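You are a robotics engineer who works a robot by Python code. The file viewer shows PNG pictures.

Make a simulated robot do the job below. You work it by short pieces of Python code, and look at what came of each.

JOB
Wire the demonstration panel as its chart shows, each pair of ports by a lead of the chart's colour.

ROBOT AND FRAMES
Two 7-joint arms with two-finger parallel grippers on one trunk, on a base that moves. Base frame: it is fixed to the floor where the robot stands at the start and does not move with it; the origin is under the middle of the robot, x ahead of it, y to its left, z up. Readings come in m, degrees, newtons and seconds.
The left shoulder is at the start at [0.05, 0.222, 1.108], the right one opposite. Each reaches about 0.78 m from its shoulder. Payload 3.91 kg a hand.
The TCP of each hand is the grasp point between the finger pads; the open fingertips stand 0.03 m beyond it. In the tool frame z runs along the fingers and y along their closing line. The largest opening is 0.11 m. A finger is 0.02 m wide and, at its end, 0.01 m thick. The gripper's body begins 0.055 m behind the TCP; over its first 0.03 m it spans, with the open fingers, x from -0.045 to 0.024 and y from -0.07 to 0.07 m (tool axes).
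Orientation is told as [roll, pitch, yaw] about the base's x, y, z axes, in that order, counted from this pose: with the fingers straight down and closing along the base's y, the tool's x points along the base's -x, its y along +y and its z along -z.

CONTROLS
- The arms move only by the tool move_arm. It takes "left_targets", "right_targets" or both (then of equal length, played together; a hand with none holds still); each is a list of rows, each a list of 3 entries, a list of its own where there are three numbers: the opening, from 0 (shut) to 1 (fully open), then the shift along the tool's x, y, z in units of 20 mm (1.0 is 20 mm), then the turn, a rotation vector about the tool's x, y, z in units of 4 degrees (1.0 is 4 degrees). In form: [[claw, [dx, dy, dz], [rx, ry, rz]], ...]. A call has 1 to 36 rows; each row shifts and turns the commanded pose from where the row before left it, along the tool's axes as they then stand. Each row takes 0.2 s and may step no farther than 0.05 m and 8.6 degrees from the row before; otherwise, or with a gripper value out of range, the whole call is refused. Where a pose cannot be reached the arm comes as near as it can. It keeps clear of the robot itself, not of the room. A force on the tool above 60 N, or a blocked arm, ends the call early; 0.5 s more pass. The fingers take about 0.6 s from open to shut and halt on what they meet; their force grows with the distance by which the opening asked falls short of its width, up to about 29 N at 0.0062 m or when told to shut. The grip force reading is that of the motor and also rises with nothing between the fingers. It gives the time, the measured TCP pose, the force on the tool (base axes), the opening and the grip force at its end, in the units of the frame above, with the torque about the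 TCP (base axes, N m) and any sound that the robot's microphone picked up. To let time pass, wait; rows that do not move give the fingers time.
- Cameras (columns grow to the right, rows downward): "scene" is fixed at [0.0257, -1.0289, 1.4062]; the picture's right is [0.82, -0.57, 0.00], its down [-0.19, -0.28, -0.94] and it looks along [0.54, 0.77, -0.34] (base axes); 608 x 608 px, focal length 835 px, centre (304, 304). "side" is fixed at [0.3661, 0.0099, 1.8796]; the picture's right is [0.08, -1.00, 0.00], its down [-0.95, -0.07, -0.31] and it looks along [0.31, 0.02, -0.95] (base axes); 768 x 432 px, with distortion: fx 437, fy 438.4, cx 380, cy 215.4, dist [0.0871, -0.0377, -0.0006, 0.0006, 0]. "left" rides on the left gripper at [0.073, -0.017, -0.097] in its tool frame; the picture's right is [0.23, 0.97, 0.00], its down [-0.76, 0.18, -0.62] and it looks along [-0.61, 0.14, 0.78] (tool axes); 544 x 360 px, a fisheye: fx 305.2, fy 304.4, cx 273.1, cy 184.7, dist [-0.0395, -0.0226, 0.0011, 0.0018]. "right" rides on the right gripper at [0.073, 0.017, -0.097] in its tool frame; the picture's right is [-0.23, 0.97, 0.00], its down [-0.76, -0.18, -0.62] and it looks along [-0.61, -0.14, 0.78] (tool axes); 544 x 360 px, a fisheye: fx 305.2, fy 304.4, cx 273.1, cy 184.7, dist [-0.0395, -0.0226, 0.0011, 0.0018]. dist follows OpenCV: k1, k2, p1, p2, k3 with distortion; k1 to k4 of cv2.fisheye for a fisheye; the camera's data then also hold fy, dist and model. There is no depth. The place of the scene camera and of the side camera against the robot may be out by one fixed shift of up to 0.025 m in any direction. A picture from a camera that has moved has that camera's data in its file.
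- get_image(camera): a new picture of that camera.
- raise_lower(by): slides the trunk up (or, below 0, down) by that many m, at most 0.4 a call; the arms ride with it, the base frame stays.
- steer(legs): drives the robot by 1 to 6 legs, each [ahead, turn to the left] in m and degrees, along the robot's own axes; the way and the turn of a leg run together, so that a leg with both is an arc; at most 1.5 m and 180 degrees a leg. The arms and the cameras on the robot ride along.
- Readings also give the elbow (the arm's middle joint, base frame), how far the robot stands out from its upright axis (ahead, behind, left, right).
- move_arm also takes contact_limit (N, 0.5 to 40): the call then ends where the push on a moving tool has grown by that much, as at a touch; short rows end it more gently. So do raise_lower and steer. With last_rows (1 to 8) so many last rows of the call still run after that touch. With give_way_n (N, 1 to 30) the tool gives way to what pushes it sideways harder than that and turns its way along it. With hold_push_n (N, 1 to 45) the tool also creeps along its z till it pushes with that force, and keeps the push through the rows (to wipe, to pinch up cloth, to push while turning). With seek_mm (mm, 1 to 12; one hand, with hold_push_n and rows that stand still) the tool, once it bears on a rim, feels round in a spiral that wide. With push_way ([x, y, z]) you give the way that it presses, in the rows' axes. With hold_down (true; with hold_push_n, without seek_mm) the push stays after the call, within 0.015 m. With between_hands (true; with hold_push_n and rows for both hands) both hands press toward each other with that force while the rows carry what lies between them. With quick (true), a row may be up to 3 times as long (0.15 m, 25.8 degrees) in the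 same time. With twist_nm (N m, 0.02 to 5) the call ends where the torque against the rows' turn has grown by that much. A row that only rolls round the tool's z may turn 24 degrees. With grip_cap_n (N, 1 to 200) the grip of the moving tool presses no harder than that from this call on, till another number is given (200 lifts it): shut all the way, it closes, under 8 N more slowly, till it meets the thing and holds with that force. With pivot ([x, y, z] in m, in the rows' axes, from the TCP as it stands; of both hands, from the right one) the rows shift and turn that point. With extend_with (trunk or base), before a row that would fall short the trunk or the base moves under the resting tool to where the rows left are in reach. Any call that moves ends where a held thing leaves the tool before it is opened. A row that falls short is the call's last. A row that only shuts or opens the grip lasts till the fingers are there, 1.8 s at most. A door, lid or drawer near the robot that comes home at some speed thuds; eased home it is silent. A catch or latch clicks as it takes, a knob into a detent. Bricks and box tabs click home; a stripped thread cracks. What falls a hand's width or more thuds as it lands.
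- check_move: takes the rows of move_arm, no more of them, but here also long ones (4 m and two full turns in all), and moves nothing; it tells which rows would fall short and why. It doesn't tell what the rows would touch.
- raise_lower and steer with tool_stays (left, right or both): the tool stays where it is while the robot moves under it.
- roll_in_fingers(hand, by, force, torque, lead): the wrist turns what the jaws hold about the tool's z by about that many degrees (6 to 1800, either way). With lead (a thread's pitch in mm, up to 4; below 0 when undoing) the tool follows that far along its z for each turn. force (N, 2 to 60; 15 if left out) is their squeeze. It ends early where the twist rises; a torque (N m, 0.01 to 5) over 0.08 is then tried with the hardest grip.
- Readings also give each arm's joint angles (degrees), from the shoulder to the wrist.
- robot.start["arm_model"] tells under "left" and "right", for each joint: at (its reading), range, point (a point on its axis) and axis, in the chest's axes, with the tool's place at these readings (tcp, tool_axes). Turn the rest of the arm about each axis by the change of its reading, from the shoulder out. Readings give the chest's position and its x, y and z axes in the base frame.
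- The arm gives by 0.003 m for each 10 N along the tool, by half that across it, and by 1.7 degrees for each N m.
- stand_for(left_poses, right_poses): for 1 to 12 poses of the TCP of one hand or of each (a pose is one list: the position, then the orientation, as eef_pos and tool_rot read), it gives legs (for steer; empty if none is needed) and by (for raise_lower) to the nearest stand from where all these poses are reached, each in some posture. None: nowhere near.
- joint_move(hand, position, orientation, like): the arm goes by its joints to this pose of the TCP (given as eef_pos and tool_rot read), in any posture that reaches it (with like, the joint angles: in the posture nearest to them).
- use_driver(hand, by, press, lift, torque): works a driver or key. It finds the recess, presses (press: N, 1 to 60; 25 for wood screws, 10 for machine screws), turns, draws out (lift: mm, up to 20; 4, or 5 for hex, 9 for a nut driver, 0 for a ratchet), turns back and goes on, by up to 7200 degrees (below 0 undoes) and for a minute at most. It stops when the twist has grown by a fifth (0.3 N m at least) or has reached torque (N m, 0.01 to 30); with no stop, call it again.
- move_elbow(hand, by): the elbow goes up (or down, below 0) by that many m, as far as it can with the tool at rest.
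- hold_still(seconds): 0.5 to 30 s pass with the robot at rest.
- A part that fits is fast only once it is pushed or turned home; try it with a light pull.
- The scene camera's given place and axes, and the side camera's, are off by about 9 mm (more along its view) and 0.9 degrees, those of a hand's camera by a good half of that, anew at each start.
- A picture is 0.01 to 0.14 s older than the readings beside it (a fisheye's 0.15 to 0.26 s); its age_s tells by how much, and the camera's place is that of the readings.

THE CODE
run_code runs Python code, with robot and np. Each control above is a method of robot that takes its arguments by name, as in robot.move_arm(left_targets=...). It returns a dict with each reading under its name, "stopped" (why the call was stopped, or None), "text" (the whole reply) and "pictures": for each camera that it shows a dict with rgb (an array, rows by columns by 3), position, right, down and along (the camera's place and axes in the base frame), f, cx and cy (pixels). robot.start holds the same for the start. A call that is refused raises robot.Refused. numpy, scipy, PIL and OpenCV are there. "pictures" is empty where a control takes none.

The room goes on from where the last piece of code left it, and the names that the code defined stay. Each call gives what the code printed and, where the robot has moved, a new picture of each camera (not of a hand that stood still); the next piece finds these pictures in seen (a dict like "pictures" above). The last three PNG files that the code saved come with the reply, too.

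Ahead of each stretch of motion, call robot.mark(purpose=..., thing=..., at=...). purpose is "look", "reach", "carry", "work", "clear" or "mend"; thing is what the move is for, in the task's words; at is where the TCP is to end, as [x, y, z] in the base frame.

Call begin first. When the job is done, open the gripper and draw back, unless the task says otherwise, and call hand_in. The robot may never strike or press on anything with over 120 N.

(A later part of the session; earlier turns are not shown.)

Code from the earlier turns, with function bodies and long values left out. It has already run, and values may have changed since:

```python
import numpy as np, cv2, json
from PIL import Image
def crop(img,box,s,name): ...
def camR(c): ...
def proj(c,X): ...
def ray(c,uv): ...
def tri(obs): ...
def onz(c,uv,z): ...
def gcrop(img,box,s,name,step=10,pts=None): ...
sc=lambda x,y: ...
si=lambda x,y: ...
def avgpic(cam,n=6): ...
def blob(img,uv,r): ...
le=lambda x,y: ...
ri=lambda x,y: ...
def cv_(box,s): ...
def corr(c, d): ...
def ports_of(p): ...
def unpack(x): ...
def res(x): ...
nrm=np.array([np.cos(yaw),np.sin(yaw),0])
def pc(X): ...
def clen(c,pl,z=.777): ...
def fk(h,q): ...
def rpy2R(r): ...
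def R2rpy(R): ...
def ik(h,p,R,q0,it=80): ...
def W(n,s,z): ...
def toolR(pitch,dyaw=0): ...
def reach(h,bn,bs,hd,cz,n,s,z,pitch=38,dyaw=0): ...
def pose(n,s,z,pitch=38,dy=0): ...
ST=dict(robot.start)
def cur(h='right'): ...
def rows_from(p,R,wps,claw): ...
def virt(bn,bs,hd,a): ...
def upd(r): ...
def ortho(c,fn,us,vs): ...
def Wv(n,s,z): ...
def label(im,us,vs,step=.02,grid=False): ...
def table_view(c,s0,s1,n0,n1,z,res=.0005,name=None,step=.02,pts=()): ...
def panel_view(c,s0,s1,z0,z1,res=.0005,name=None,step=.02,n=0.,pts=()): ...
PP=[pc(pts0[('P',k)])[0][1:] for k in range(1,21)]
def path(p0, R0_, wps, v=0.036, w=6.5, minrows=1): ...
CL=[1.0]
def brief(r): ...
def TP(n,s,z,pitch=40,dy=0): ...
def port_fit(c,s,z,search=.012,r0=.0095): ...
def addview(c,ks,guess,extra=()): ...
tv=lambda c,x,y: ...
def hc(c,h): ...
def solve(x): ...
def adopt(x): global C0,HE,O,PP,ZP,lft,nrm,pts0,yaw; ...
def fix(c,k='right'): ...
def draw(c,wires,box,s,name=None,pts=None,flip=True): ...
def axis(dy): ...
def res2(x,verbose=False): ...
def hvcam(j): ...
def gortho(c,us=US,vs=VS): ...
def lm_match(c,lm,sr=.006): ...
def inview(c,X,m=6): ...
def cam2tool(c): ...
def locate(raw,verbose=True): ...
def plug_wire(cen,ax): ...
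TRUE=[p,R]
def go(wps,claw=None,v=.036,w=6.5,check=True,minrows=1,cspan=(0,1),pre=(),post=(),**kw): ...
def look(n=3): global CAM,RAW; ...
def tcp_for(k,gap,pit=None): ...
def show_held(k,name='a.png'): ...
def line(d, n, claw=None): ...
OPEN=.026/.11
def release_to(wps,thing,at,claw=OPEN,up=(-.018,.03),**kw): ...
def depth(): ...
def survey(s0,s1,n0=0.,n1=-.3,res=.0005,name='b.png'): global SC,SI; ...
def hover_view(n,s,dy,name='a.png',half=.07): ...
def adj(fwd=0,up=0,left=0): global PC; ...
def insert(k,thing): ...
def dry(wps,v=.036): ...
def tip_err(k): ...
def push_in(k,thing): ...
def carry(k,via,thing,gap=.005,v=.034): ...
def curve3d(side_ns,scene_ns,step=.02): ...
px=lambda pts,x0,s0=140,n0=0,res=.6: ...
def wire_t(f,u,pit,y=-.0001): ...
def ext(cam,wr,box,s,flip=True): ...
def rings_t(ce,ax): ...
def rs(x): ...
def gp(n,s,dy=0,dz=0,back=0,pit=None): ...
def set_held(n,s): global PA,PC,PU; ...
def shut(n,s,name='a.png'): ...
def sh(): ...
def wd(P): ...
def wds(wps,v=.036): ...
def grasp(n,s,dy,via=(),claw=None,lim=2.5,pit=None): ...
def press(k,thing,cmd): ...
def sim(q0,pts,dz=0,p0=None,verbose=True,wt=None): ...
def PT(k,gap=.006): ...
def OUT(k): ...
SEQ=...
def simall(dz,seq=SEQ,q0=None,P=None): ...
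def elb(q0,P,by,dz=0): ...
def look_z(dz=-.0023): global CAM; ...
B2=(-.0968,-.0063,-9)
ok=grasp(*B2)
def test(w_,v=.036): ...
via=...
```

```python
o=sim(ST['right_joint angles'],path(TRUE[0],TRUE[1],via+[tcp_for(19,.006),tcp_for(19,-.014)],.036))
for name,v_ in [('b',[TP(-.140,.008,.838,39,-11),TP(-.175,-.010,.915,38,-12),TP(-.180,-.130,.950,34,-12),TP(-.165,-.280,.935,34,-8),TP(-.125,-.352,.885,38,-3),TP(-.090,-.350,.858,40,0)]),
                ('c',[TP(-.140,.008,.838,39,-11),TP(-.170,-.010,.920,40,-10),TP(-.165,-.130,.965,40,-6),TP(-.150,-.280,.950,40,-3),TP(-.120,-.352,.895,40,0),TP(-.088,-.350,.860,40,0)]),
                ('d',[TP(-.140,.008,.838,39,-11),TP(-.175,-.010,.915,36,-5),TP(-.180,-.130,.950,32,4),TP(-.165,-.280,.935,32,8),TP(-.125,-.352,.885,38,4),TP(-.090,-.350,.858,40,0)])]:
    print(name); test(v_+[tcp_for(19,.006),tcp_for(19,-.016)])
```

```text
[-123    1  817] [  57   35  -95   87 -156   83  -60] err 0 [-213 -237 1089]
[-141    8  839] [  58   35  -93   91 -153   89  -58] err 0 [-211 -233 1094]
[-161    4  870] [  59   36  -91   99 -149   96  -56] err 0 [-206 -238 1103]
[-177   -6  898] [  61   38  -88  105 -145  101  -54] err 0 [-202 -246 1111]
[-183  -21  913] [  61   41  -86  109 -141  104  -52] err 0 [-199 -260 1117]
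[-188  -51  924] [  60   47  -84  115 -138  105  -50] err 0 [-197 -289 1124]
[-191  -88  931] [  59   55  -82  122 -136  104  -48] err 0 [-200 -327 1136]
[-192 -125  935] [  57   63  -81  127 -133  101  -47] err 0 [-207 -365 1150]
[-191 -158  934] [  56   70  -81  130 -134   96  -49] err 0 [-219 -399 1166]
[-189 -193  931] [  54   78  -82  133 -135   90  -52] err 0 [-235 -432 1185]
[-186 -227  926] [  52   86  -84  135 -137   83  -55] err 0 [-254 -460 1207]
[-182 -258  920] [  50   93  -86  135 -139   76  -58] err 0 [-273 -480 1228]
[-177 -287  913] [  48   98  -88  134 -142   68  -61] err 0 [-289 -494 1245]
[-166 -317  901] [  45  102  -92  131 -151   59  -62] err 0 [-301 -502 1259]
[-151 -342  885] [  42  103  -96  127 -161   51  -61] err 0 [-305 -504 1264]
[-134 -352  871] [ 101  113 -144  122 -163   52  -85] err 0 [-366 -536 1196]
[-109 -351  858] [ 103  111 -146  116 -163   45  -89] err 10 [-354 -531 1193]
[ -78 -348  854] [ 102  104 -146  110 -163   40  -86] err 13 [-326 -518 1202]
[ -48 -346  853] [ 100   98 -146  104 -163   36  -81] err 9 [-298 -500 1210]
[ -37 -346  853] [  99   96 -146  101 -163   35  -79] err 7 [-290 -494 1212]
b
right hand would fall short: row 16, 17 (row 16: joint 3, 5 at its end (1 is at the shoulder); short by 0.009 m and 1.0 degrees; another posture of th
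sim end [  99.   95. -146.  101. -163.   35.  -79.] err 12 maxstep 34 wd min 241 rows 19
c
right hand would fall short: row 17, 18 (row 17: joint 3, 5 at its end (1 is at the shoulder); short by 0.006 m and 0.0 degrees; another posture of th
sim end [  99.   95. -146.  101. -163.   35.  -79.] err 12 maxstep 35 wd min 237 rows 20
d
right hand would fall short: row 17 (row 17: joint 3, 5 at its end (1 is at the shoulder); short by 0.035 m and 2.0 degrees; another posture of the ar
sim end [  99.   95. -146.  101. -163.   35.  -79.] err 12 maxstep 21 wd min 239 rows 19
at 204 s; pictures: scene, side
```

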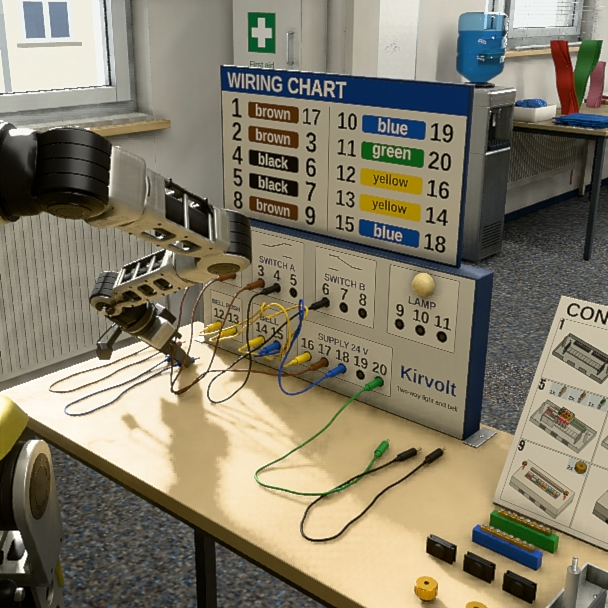

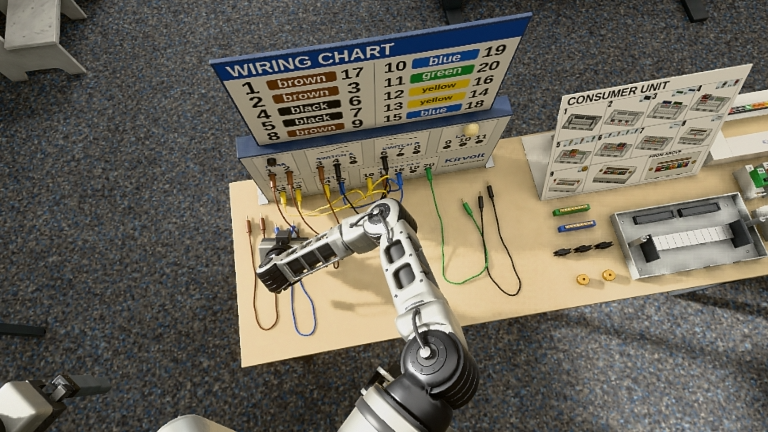

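```python
for D in (.04,.055,.075):
    vv=[TP(-.140,.008,.838,39,-11),TP(-.178,-.010,.912,36,-15),TP(-.186,-.130,.945,30,-20),TP(-.168,-.280,.940,32,-14),TP(-.128,-.354,.858+D,38,-3)]
    o=sim(ST['right_joint angles'],path(TRUE[0],TRUE[1],vv,.036),verbose=False); P=(vv[-1][0]-[0,0,D],vv[-1][1])
    print(D,np.round(o[-1][0]),max(a[1] for a in o),dry(vv))
    simall(-D,[('19',[PT(19),PT(19,-.014)])]+SEQ[2:],o[-1][0],P)
```

```text
0.04 [ 102.  121. -139.  125. -163.   50.  -97.] 0.0002737934920794264 every row is in reach
  19  [ 108  106 -143  107 -155   41  -98] maxerr 0 elbow z min 1146 maxstep 7
  I1  [ 105  133 -140   99 -154   23 -118] maxerr 0 elbow z min 1126 maxstep 7
  5   [  69   86  -85  118 -140   70  -93] maxerr 0 elbow z min 1142 maxstep 11
  I2  [ 104  123 -144  100 -163   42  -83] maxerr 0 elbow z min 1137 maxstep 11
  7   [  76  106  -96  119 -137   54 -105] maxerr 0 elbow z min 1149 maxstep 11
  H2  [ 103  133 -141  103 -150   18 -130] maxerr 0 elbow z min 1133 maxstep 10
  11  [  58  123  -95  100 -104   19 -143] maxerr 0 elbow z min 1146 maxstep 11
  B1  [  52   47  -86   98 -163   64  -91] maxerr 0 elbow z min 1055 maxstep 11
  10  [  53  121  -90  106 -120   22 -123] maxerr 0 elbow z min 1059 maxstep 11
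  A2  [  53   28  -77   75 -161   78  -83] maxerr 0 elbow z min 1030 maxstep 10
  8   [  44  112  -74  117 -136   39  -98] maxerr 0 elbow z min 1033 maxstep 13
  A1  [  46   44  -78   96 -163   59 -104] maxerr 0 elbow z min 1027 maxstep 12
  9   [  45  119  -83  111 -131   25 -107] maxerr 0 elbow z min 1040 maxstep 12
0.055 [  87.  116. -128.  127. -163.   48.  -88.] 0.0002662699964853941 every row is in reach
  19  [  89  103 -126  109 -154   40  -93] maxerr 0 elbow z min 1165 maxstep 7
  I1  [  96  130 -137  102 -159   22 -107] maxerr 0 elbow z min 1141 maxstep 7
  5   [  49   86  -61  119 -138   73  -96] maxerr 0 elbow z min 1158 maxstep 13
  I2  [  92  119 -138  102 -163   41  -74] maxerr 0 elbow z min 1157 maxstep 12
  7   [  63  107  -83  120 -134   53 -104] maxerr 0 elbow z min 1167 maxstep 11
  H2  [  97  132 -138  105 -153   17 -123] maxerr 0 elbow z min 1139 maxstep 11
  11  [  36  125  -85  101  -99    8 -138] maxerr 0 elbow z min 1153 maxstep 12
  B1  [  48   47  -78  100 -163   67  -96] maxerr 0 elbow z min 1015 maxstep 16
  10  [  46  123  -85  107 -116   20 -124] maxerr 0 elbow z min 1033 maxstep 12
  A2  [  51   29  -72   77 -163   81  -86] maxerr 0 elbow z min 1011 maxstep 12
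  8   [  44  114  -72  118 -133   40 -101] maxerr 0 elbow z min 1013 maxstep 14
  A1  [  41   44  -68   99 -163   62 -110] maxerr 0 elbow z min 1010 maxstep 12
  9   [  37  122  -77  112 -129   23 -106] maxerr 0 elbow z min 1011 maxstep 16
0.075 [  63.  114. -108.  129. -163.   46.  -79.] 0.00027010899512311436 every row is in reach
  19  [  63  103 -102  111 -152   38  -90] maxerr 0 elbow z min 1174 maxstep 7
  I1  [  86  127 -132  105 -163   21  -96] maxerr 0 elbow z min 1154 maxstep 10
  5   [   7   79  -10  120 -139   81 -106] maxerr 0 elbow z min 1097 maxstep 18
  I2  [  73  115 -125  105 -163   39  -64] maxerr 0 elbow z min 1107 maxstep 20
  7   [  41  111  -63  121 -130   49 -100] maxerr 0 elbow z min 1186 maxstep 10
  H2  [  89  130 -133  108 -157   16 -114] maxerr 0 elbow z min 1147 maxstep 12
  11  [  16  129  -78  102 -116   -3 -110] maxerr 0 elbow z min 1162 maxstep 15
  B1  [ -65  146   20  111 -151   36  -49] maxerr 57 elbow z min 1245 maxstep 16
  10  [ -37   44   68  108 -129   77 -168] maxerr 53 elbow z min 984 maxstep 17
  A2  [ -65  146   27  104 -127   40  -51] maxerr 103 elbow z min 993 maxstep 17
  8   [ -42   56   54  119 -135   76 -140] maxerr 98 elbow z min 1026 maxstep 15
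  A1  [ -65  146   21  110 -155   31  -54] maxerr 63 elbow z min 1032 maxstep 12
  9   [ -35   45   63  112 -133   79 -161] maxerr 56 elbow z min 982 maxstep 17
at 204 s; pictures: scene, side
```

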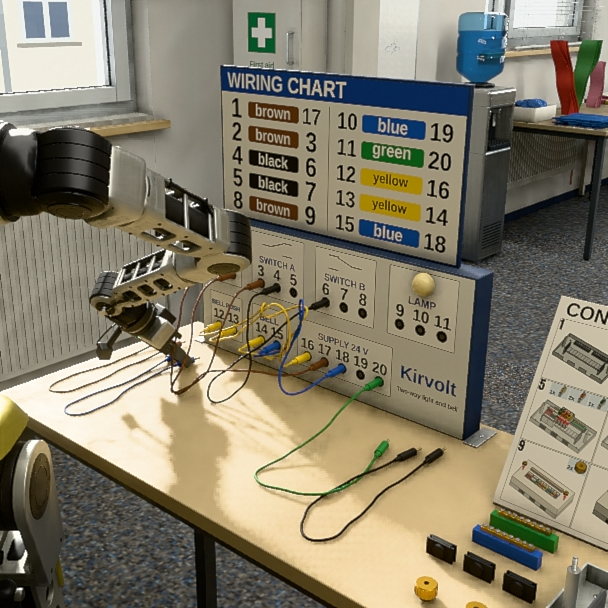

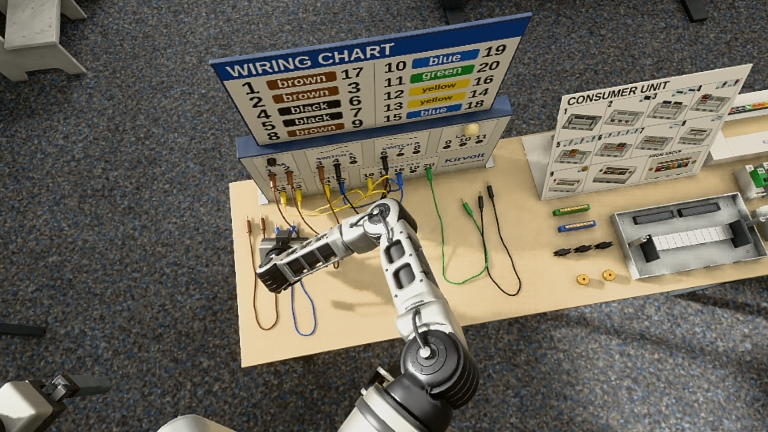

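```python
D=.043
vv=[TP(-.140,.008,.838,39,-11),TP(-.178,-.010,.912,36,-15),TP(-.186,-.130,.945,30,-20),TP(-.168,-.280,.940,32,-14),TP(-.126,-.352,.858+D,38,-3)]
robot.mark(purpose='carry',thing='first plug of the blue lead to port 19',at=list(map(float,tcp_for(19,-.014)[0])))
r=go(vv,v=.036)
r=upd(robot.raise_lower(by=-D)); brief(r); TRUE[:]=list(cur()); look(); show_held(19)
print(ST['right_joint angles']); print(dry([tcp_for(19,.006),tcp_for(19,-.018)]))
```

```text
t 207.9 nsz [-126.  -350.4  905. ] rpy [ -0.5 -38.3  -3. ] F [-0.8  0.3 -0.1] open 0.0117 grip 29.5 stop None
   > right joints allow a turn about the tool's z of: [300.0, -80.0]
t 209.1 nsz [-126.4 -351.6  861.8] rpy [ -0.5 -38.3  -3.1] F [-0.   0.3  0.3] open 0.0117 grip 29.4 stop None
fix [16, 17, 18, 20, 't17', 't18', 't30'] rms 0.20 TCP [-126.1 -351.4  860. ] rpy [ -0.36 -38.18  -2.97]
tip n -76.4, off s -8.3 z 5.4
[96.2, 116.5, -136.0, 125.3, -164.4, 50.3, -90.5]
every row is in reach
at 209 s; pictures: scene, right, left, side, a.png
```

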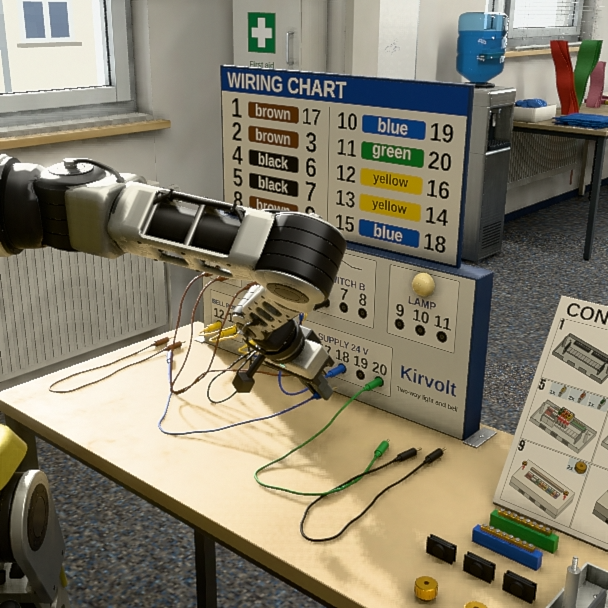

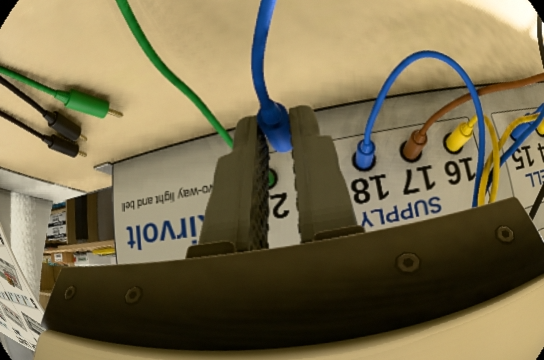

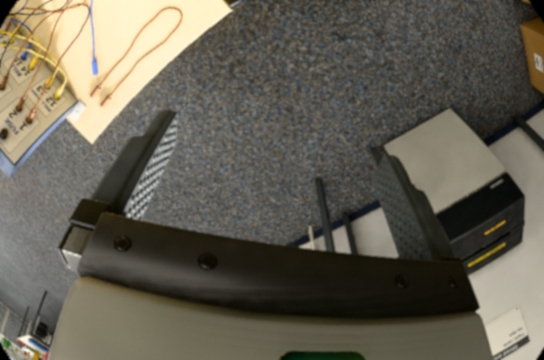

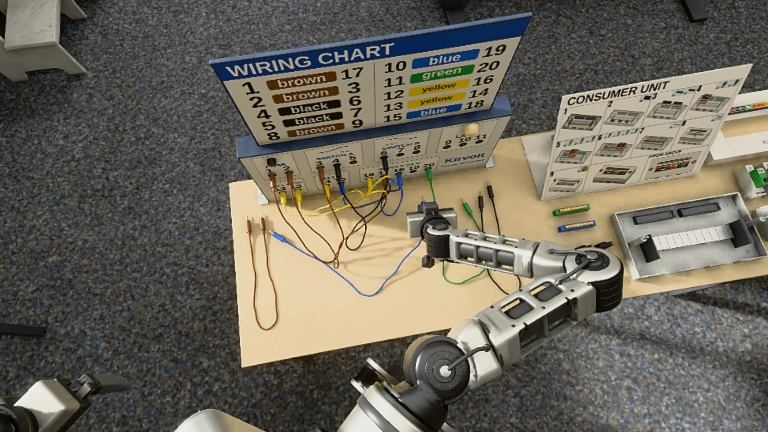

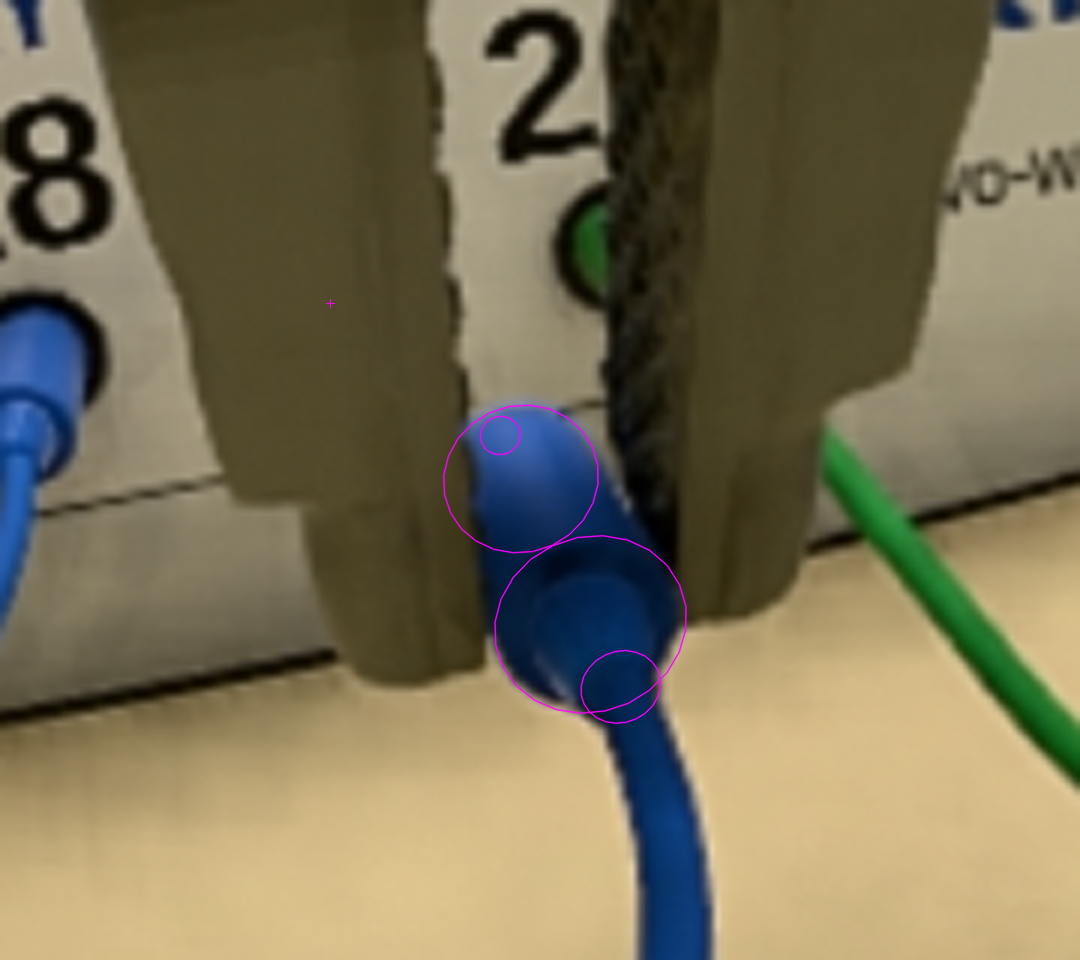

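```python
r=carry(19,[],'first plug of the blue lead',gap=.006,v=.024)
```

```text
t 210.7 nsz [ -56.7 -345.3  853. ] rpy [ -0.  -40.5  -0. ] F [ 0.1  1.3 -0.3] open 0.0118 grip 29.6 stop None
   > right joints allow a turn about the tool's z of: [280.0, -90.0]
fix [16, 17, 18, 't16', 't17', 't29', 't30'] rms 0.14 TCP [ -58.  -347.1  852.2] rpy [  0.05 -40.33   0.07]
tip n -7.3, off s -1.0 z -0.5
[97.9, 106.1, -136.5, 111.5, -161.0, 41.3, -90.2] [[-0.333  -0.5236  1.1719]]
at 211 s; pictures: scene, right, side, a.png
```

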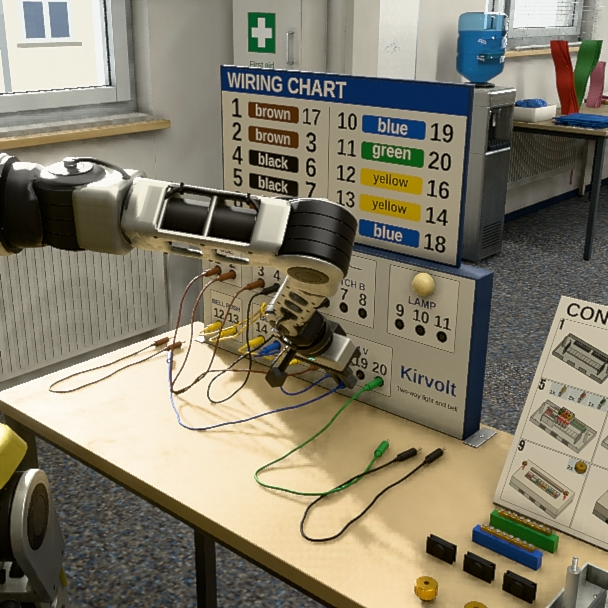

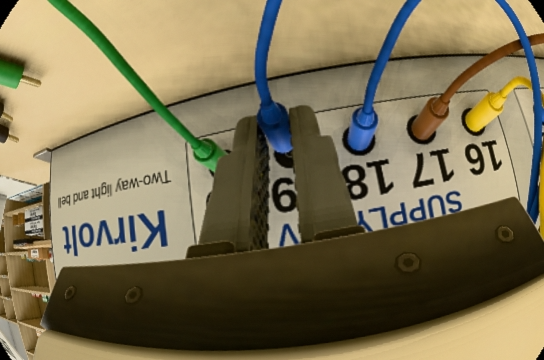

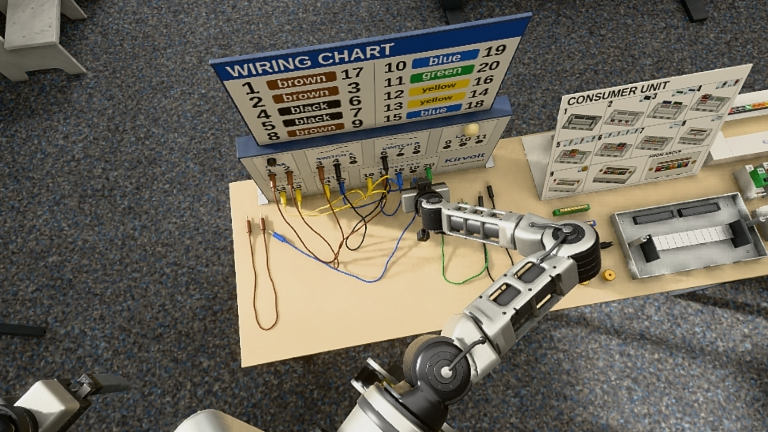

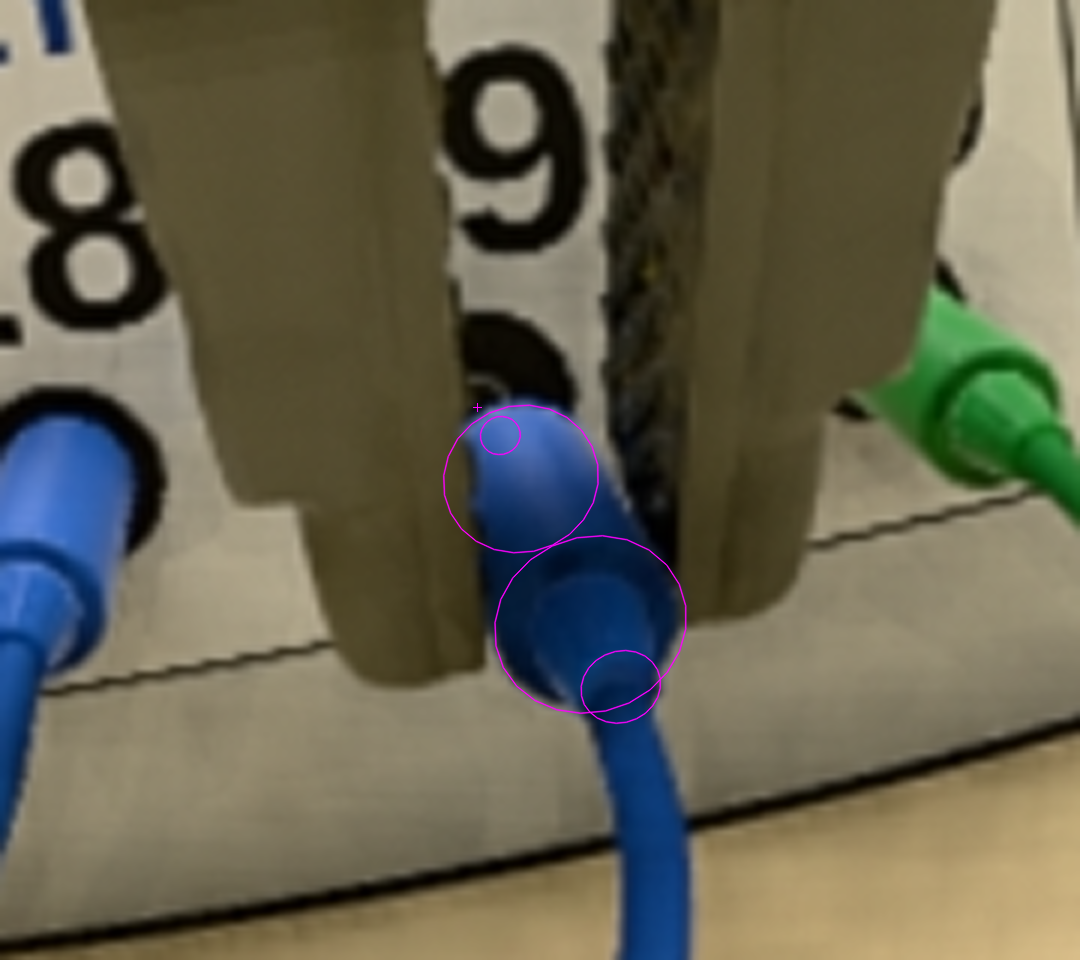

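```python
def press(k,thing,cmd):
    push=.0225-cmd; n=max(2,int(round(push/.004)))
    rows=line(nrm*push,n)+line(0*nrm,1)+line(-nrm*.0097,2)
    r=upd(robot.move_arm(right_targets=rows)); brief(r)
    F=np.array(ST['right_contact_force'])@nrm; snap='snap' in r['text']
    if snap and F<2.:
        r=upd(robot.move_arm(right_targets=line(-nrm*(4-F)/3000,1))); F=np.array(ST['right_contact_force'])@nrm
    look(); show_held(k)
    ok=snap and depth()>.0115 and F>1.5
    print('SEATED' if ok else 'CHECK','pull %.1f N'%F); return ok
push_in(19,'first plug of the blue lead')
survey(-.16,-.62,0.,-.40,res=.0005,name='b.png')
```

```text
t 212.1 nsz [ -42.4 -344.1  854.3] rpy [ -0.2 -40.2  -0. ] F [-5.4 -1.2  0.3] open 0.0118 grip 29.3 stop None
   > right joints allow a turn about the tool's z of: [280.0, -90.0]
fix [16, 17, 18, 't16', 't17', 't29', 't30'] rms 0.15 TCP [ -42.7 -345.7  852.6] rpy [ -0.11 -40.12  -0.04]
depth 7.9
t 213.6 nsz [ -36.7 -343.7  855.2] rpy [ -0.1 -40.1   0.1] F [-2.7 -3.7  1. ] open 0.0117 grip 29.4 stop None
   > right joints allow a turn about the tool's z of: [270.0, -90.0]
   > heard: snap
fix [16, 17, 18, 20, 't16', 't17', 't29', 't30'] rms 0.19 TCP [ -36.6 -345.8  852.4] rpy [ -0.08 -40.37   0.07]
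tip n 14.1, off s 0.2 z -0.2
SEATED pull 2.2 N
at 214 s; pictures: scene, right, side, a.png, b.png
```

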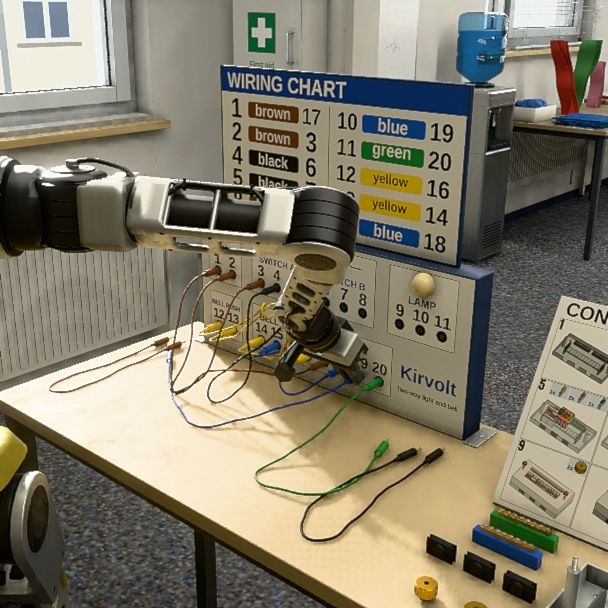

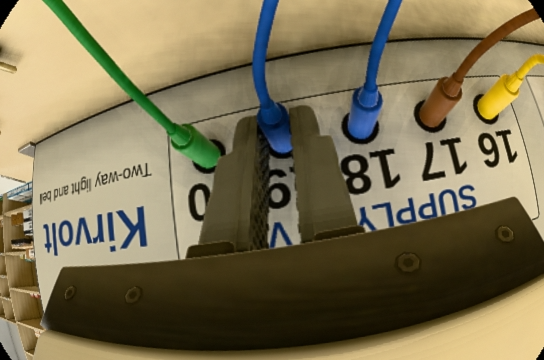

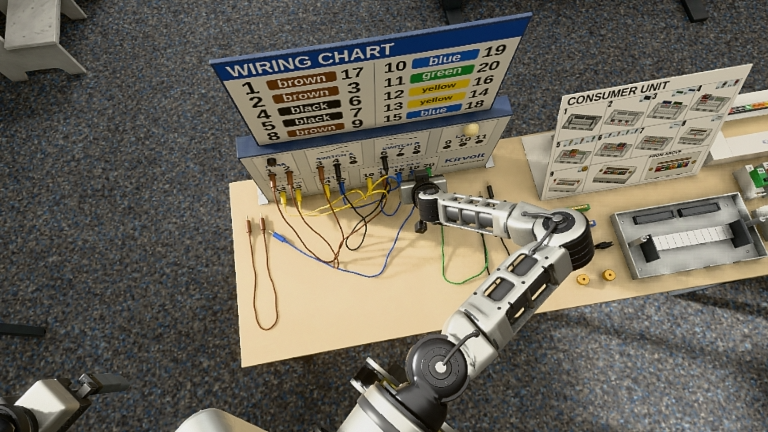

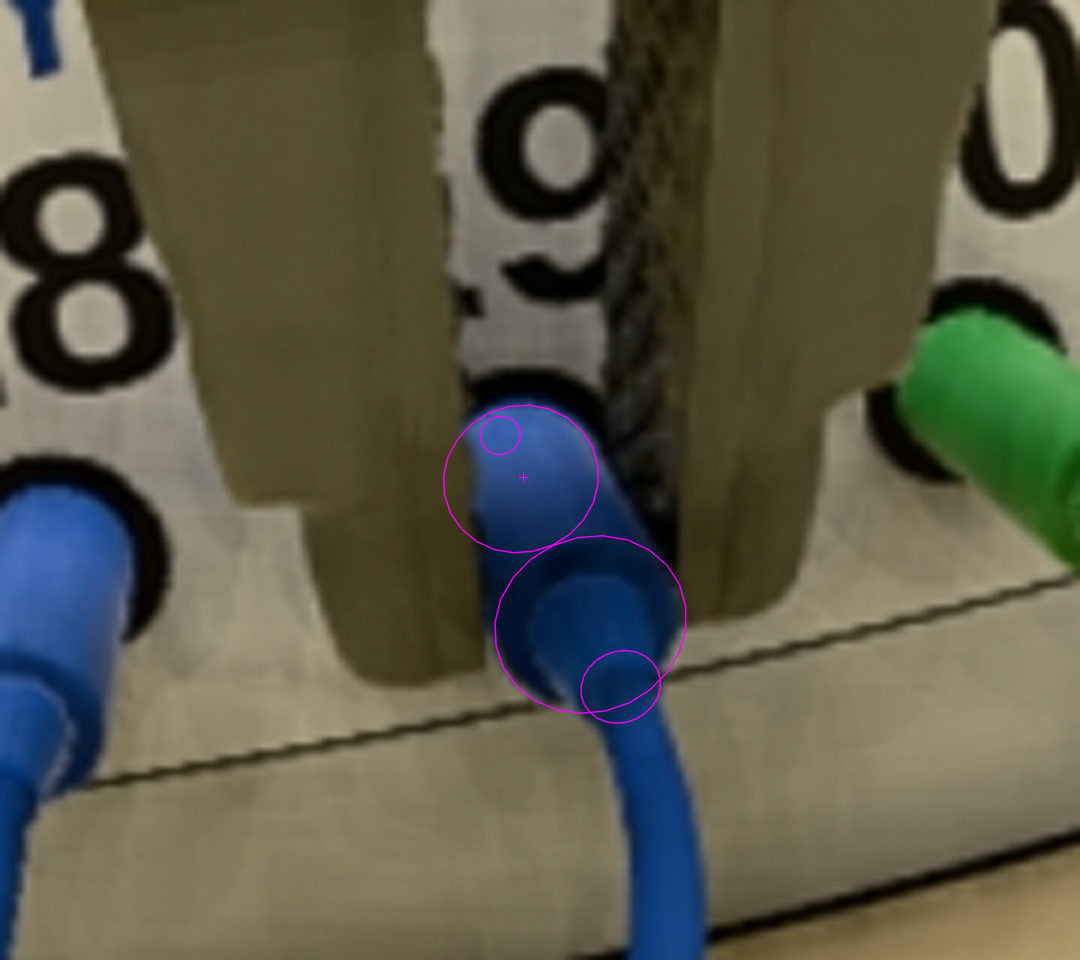

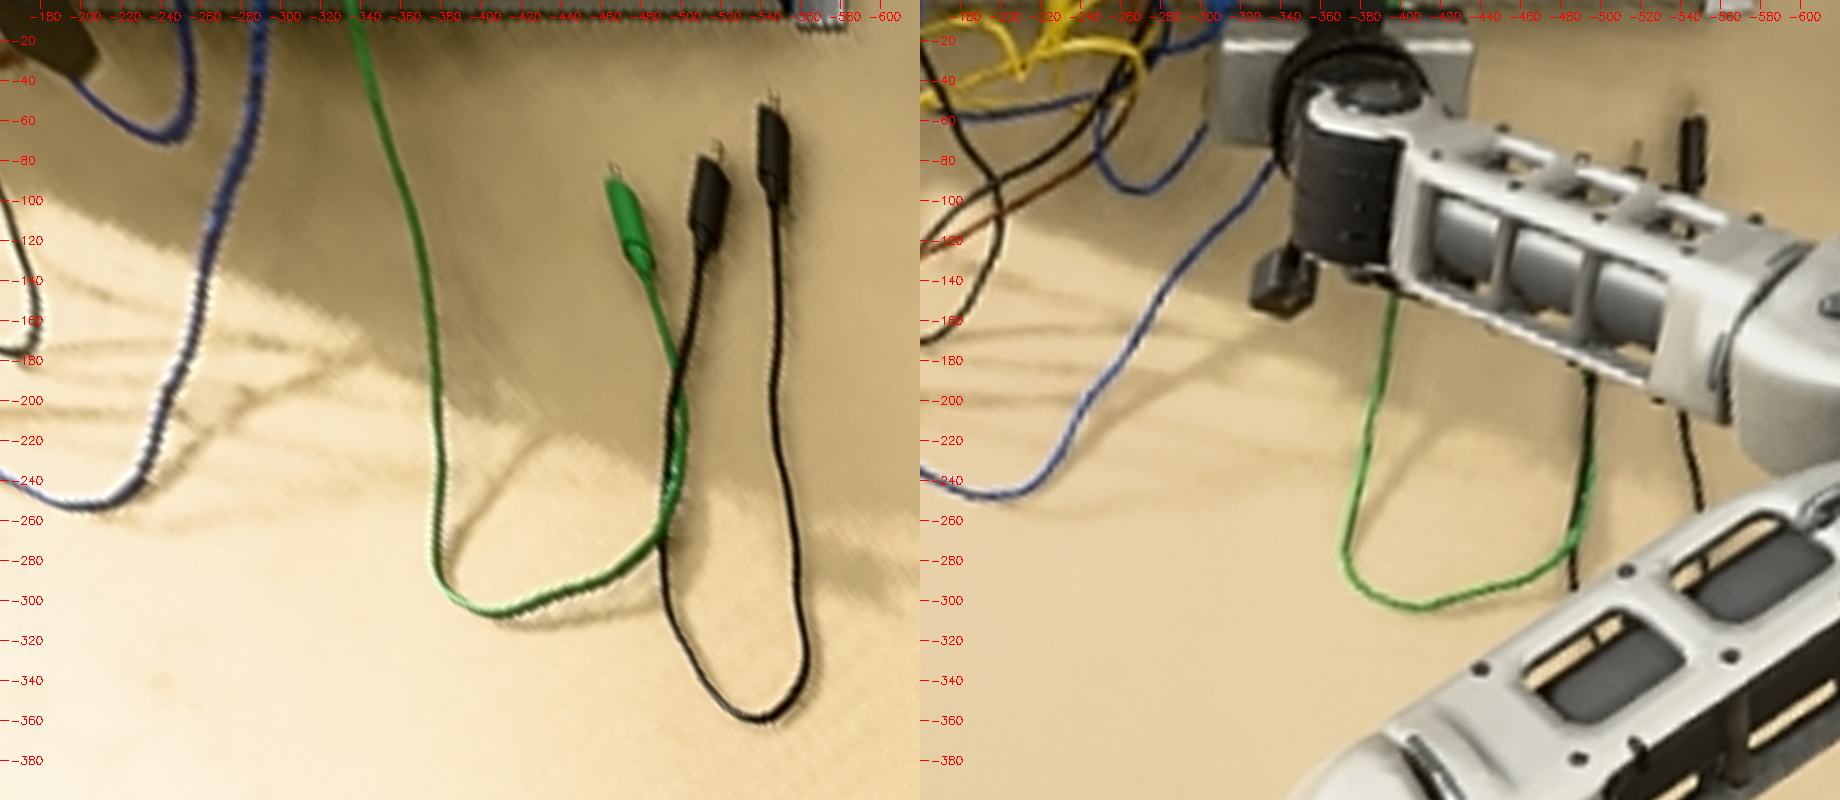

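```python
S8=avgpic('scene',8); I8=avgpic('side',8)
a=gcrop(S8['rgb'].astype(np.uint8),(295,450,385,515),14,'a.png',step=10)
b=gcrop(I8['rgb'].astype(np.uint8),(470,225,510,285),14,'b.png',step=10)
```

```text
at 214 s; pictures: a.png, b.png
```

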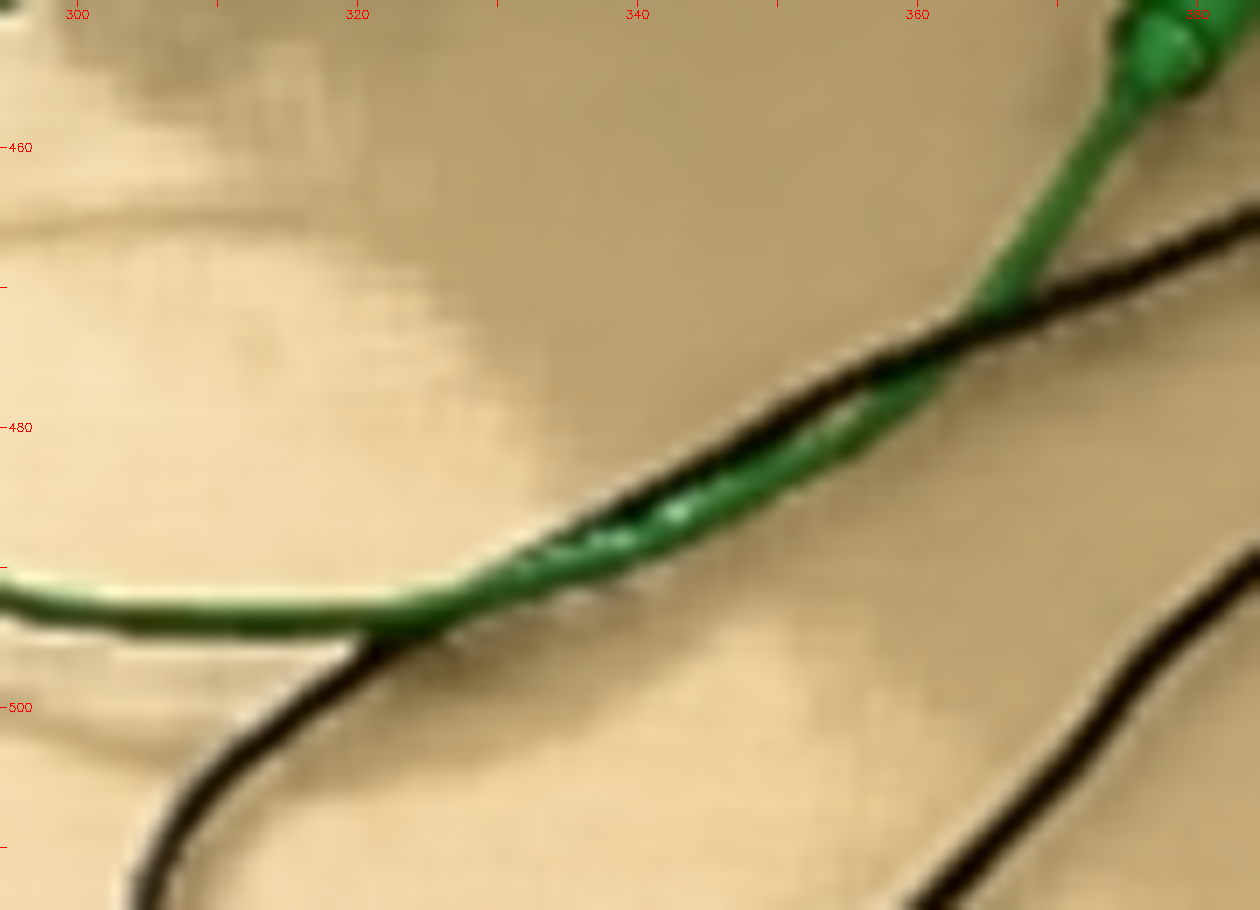

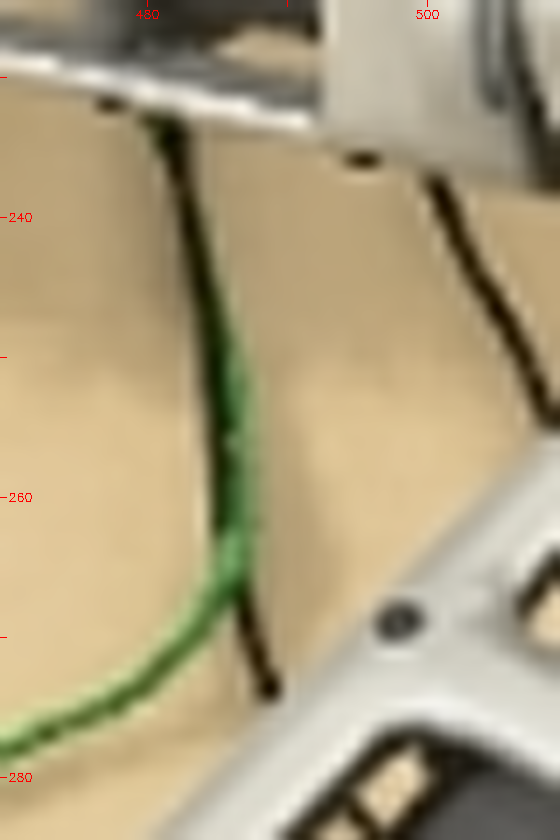

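```python
SC=fix(S8,'scene'); SI=fix(I8,'side')
tr=lambda k,n0=-.04:[np.array([W(n,PP[k-1][0]+ds,z) for n in np.linspace(0,-.14,8)]) for ds,z in ((.02,.935),(-.02,.935))]
a=draw(SC,tr(5),(230,275,350,375),8,flip=False); b=draw(SI,tr(5)+tr(7),(320,150,420,233),int(800/83),flip=False)
Image.fromarray(a).save('a.png'); Image.fromarray(b).save('b.png')
```

```text
at 214 s; pictures: a.png, b.png
```

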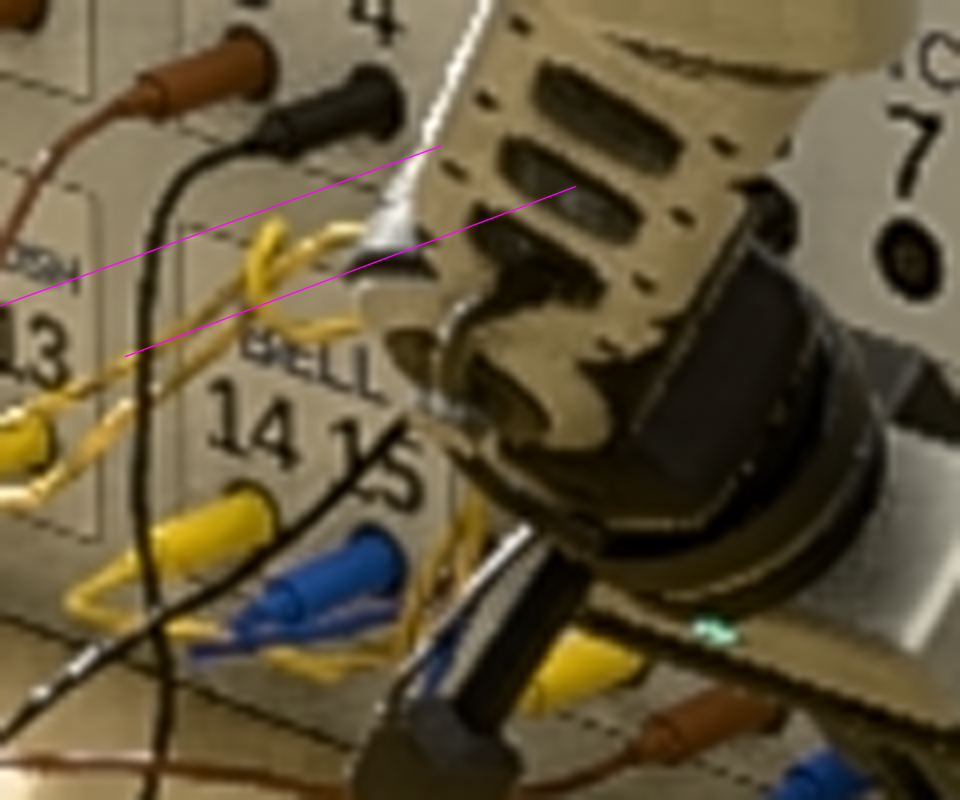

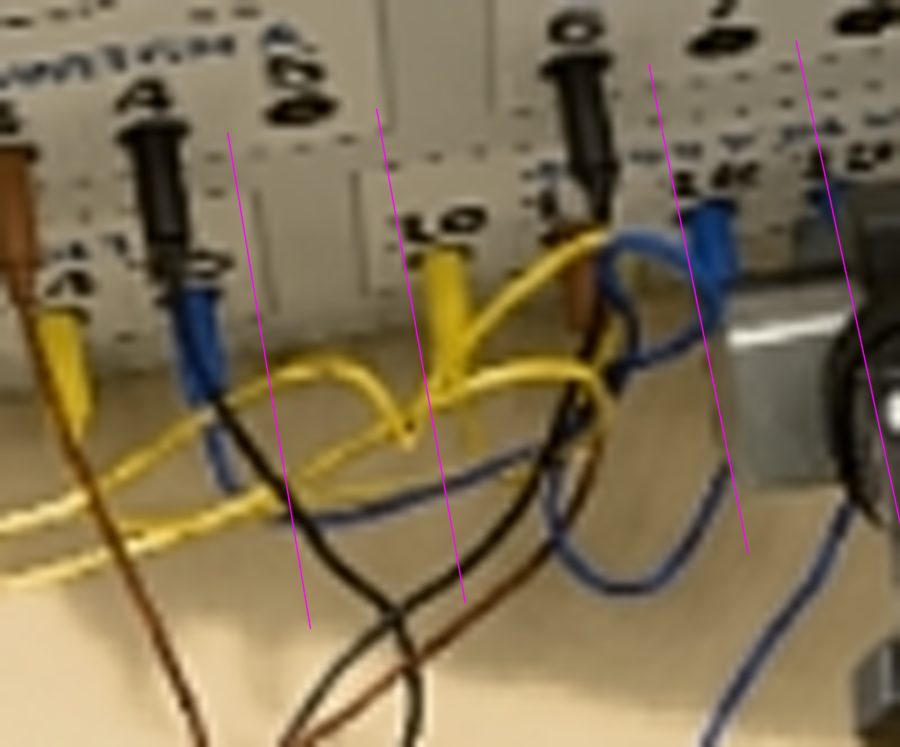

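```python
I1=(-.1016,-.5137,-7)
p,R=TRUE; q=p+nrm*-.018+np.array([0,0,.03])
wps=[TP(-.098,-.440,.890,40,-3),gp(*I1,dz=.030,back=.006)]
test([(q,R)]+wps+[gp(*I1,dz=-.003)])
if 'every' in dry([(q,R)]+wps+[gp(*I1,dz=-.003)]):
    r=release_to(wps,'first plug of the right black lead',gp(*I1)[0],claw=OPEN,v=.036)
    look(); hover_view(*I1); print(ST['right_joint angles'],pc(np.array(ST['right_elbow'])))
```

```text
every row is in reach
sim end [  99.  129. -141.  100. -163.   21. -103.] err 0 maxstep 8 wd min 336 rows 9
t 216.5 nsz [-123.8 -508.4  838.8] rpy [  0.1 -40.   -6.7] F [ 0.8  0.5 -0.4] open 0.0255 grip 0.0 stop None
   > right joints allow a turn about the tool's z of: [320.0, -70.0]
fix [18, 19, 20, 't19', 't20'] rms 0.13 TCP [-125.1 -507.7  839. ] rpy [  0.05 -39.93  -6.56]
[91.1, 131.3, -131.7, 106.1, -155.6, 22.9, -108.8] [[-0.4594 -0.5517  1.1704]]
at 216 s; pictures: scene, right, side, a.png
```

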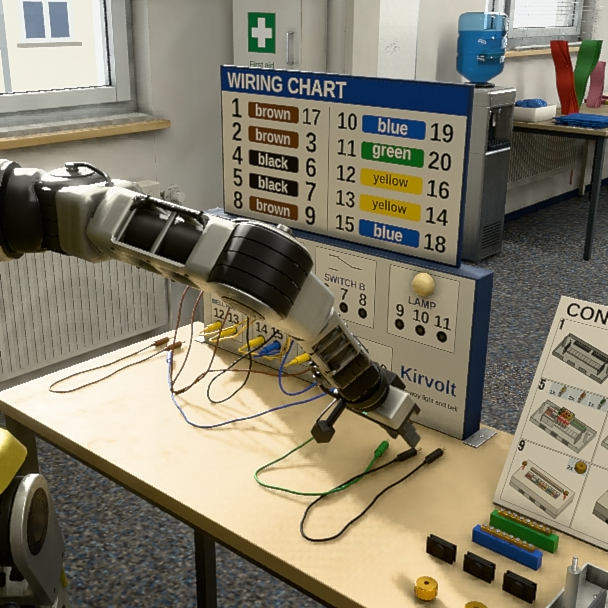

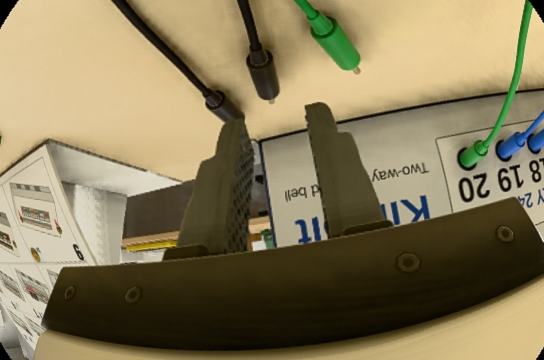

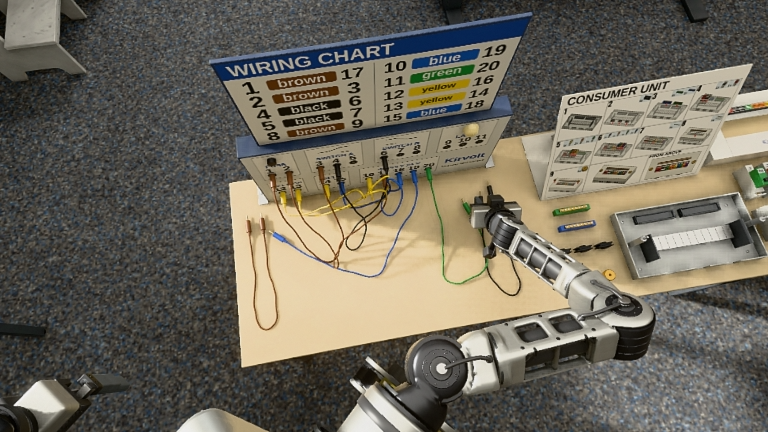

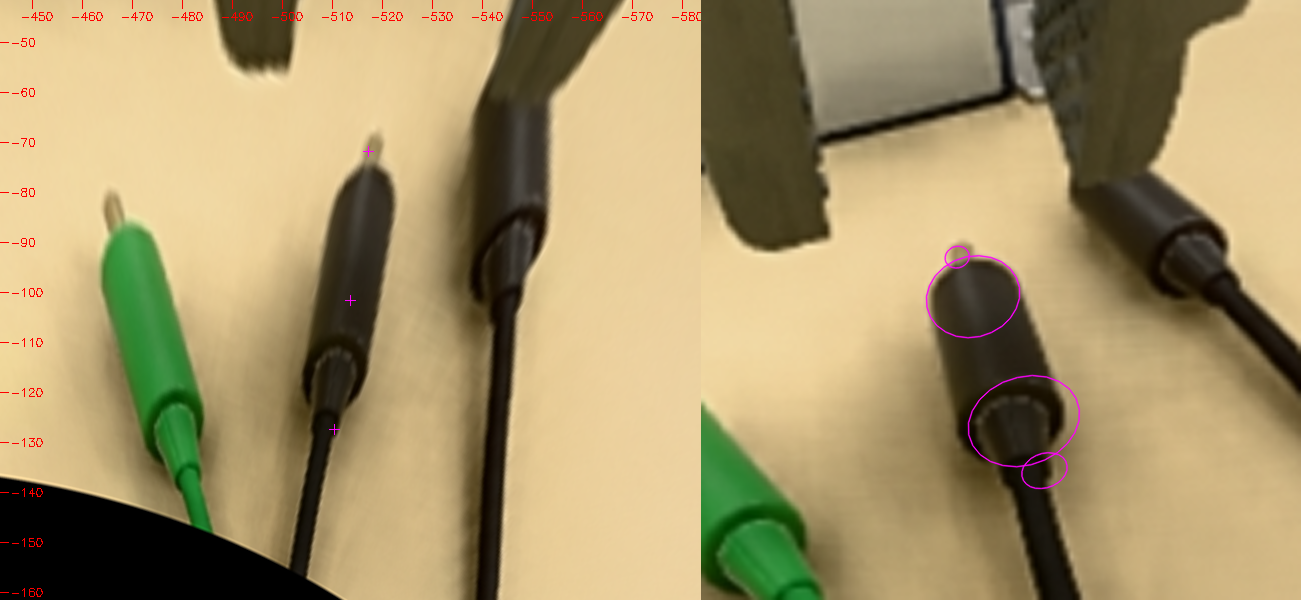

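```python
I1=(-.1012,-.5129,-9)
robot.mark(purpose='reach',thing='first plug of the right black lead',at=list(map(float,gp(*I1)[0])))
if grasp(*I1): shut(*I1[:2])
```

```text
t 218.8 nsz [-120.8 -512.8  810.5] rpy [  0.  -40.   -9.1] F [-0.8 -0.   0. ] open 0.0254 grip 0.1 stop stopped in row 9 (right hand): the force on the tool changed by as much as was asked; the commanded pose now lies on the row's line, as far along as the tool got
   > right joints allow a turn about the tool's z of: [310.0, -70.0]
   > stopped in row 9 (right hand): the force on the tool changed by as much as was asked; the commanded pose now lies on the row's line, as far along as the tool got
no landmarks
z 0.8091474598809362 table 0.807
t 219.3 nsz [-120.  -510.9  809.6] rpy [  0.  -40.1  -9.1] F [-0.5  0.8  0.4] open 0.0113 grip 28.6 stop None
   > right joints allow a turn about the tool's z of: [310.0, -70.0]
no landmarks
held: fwd 19.9 up -23.9 pitch 39.76
at 219 s; pictures: scene, right, side, a.png
```

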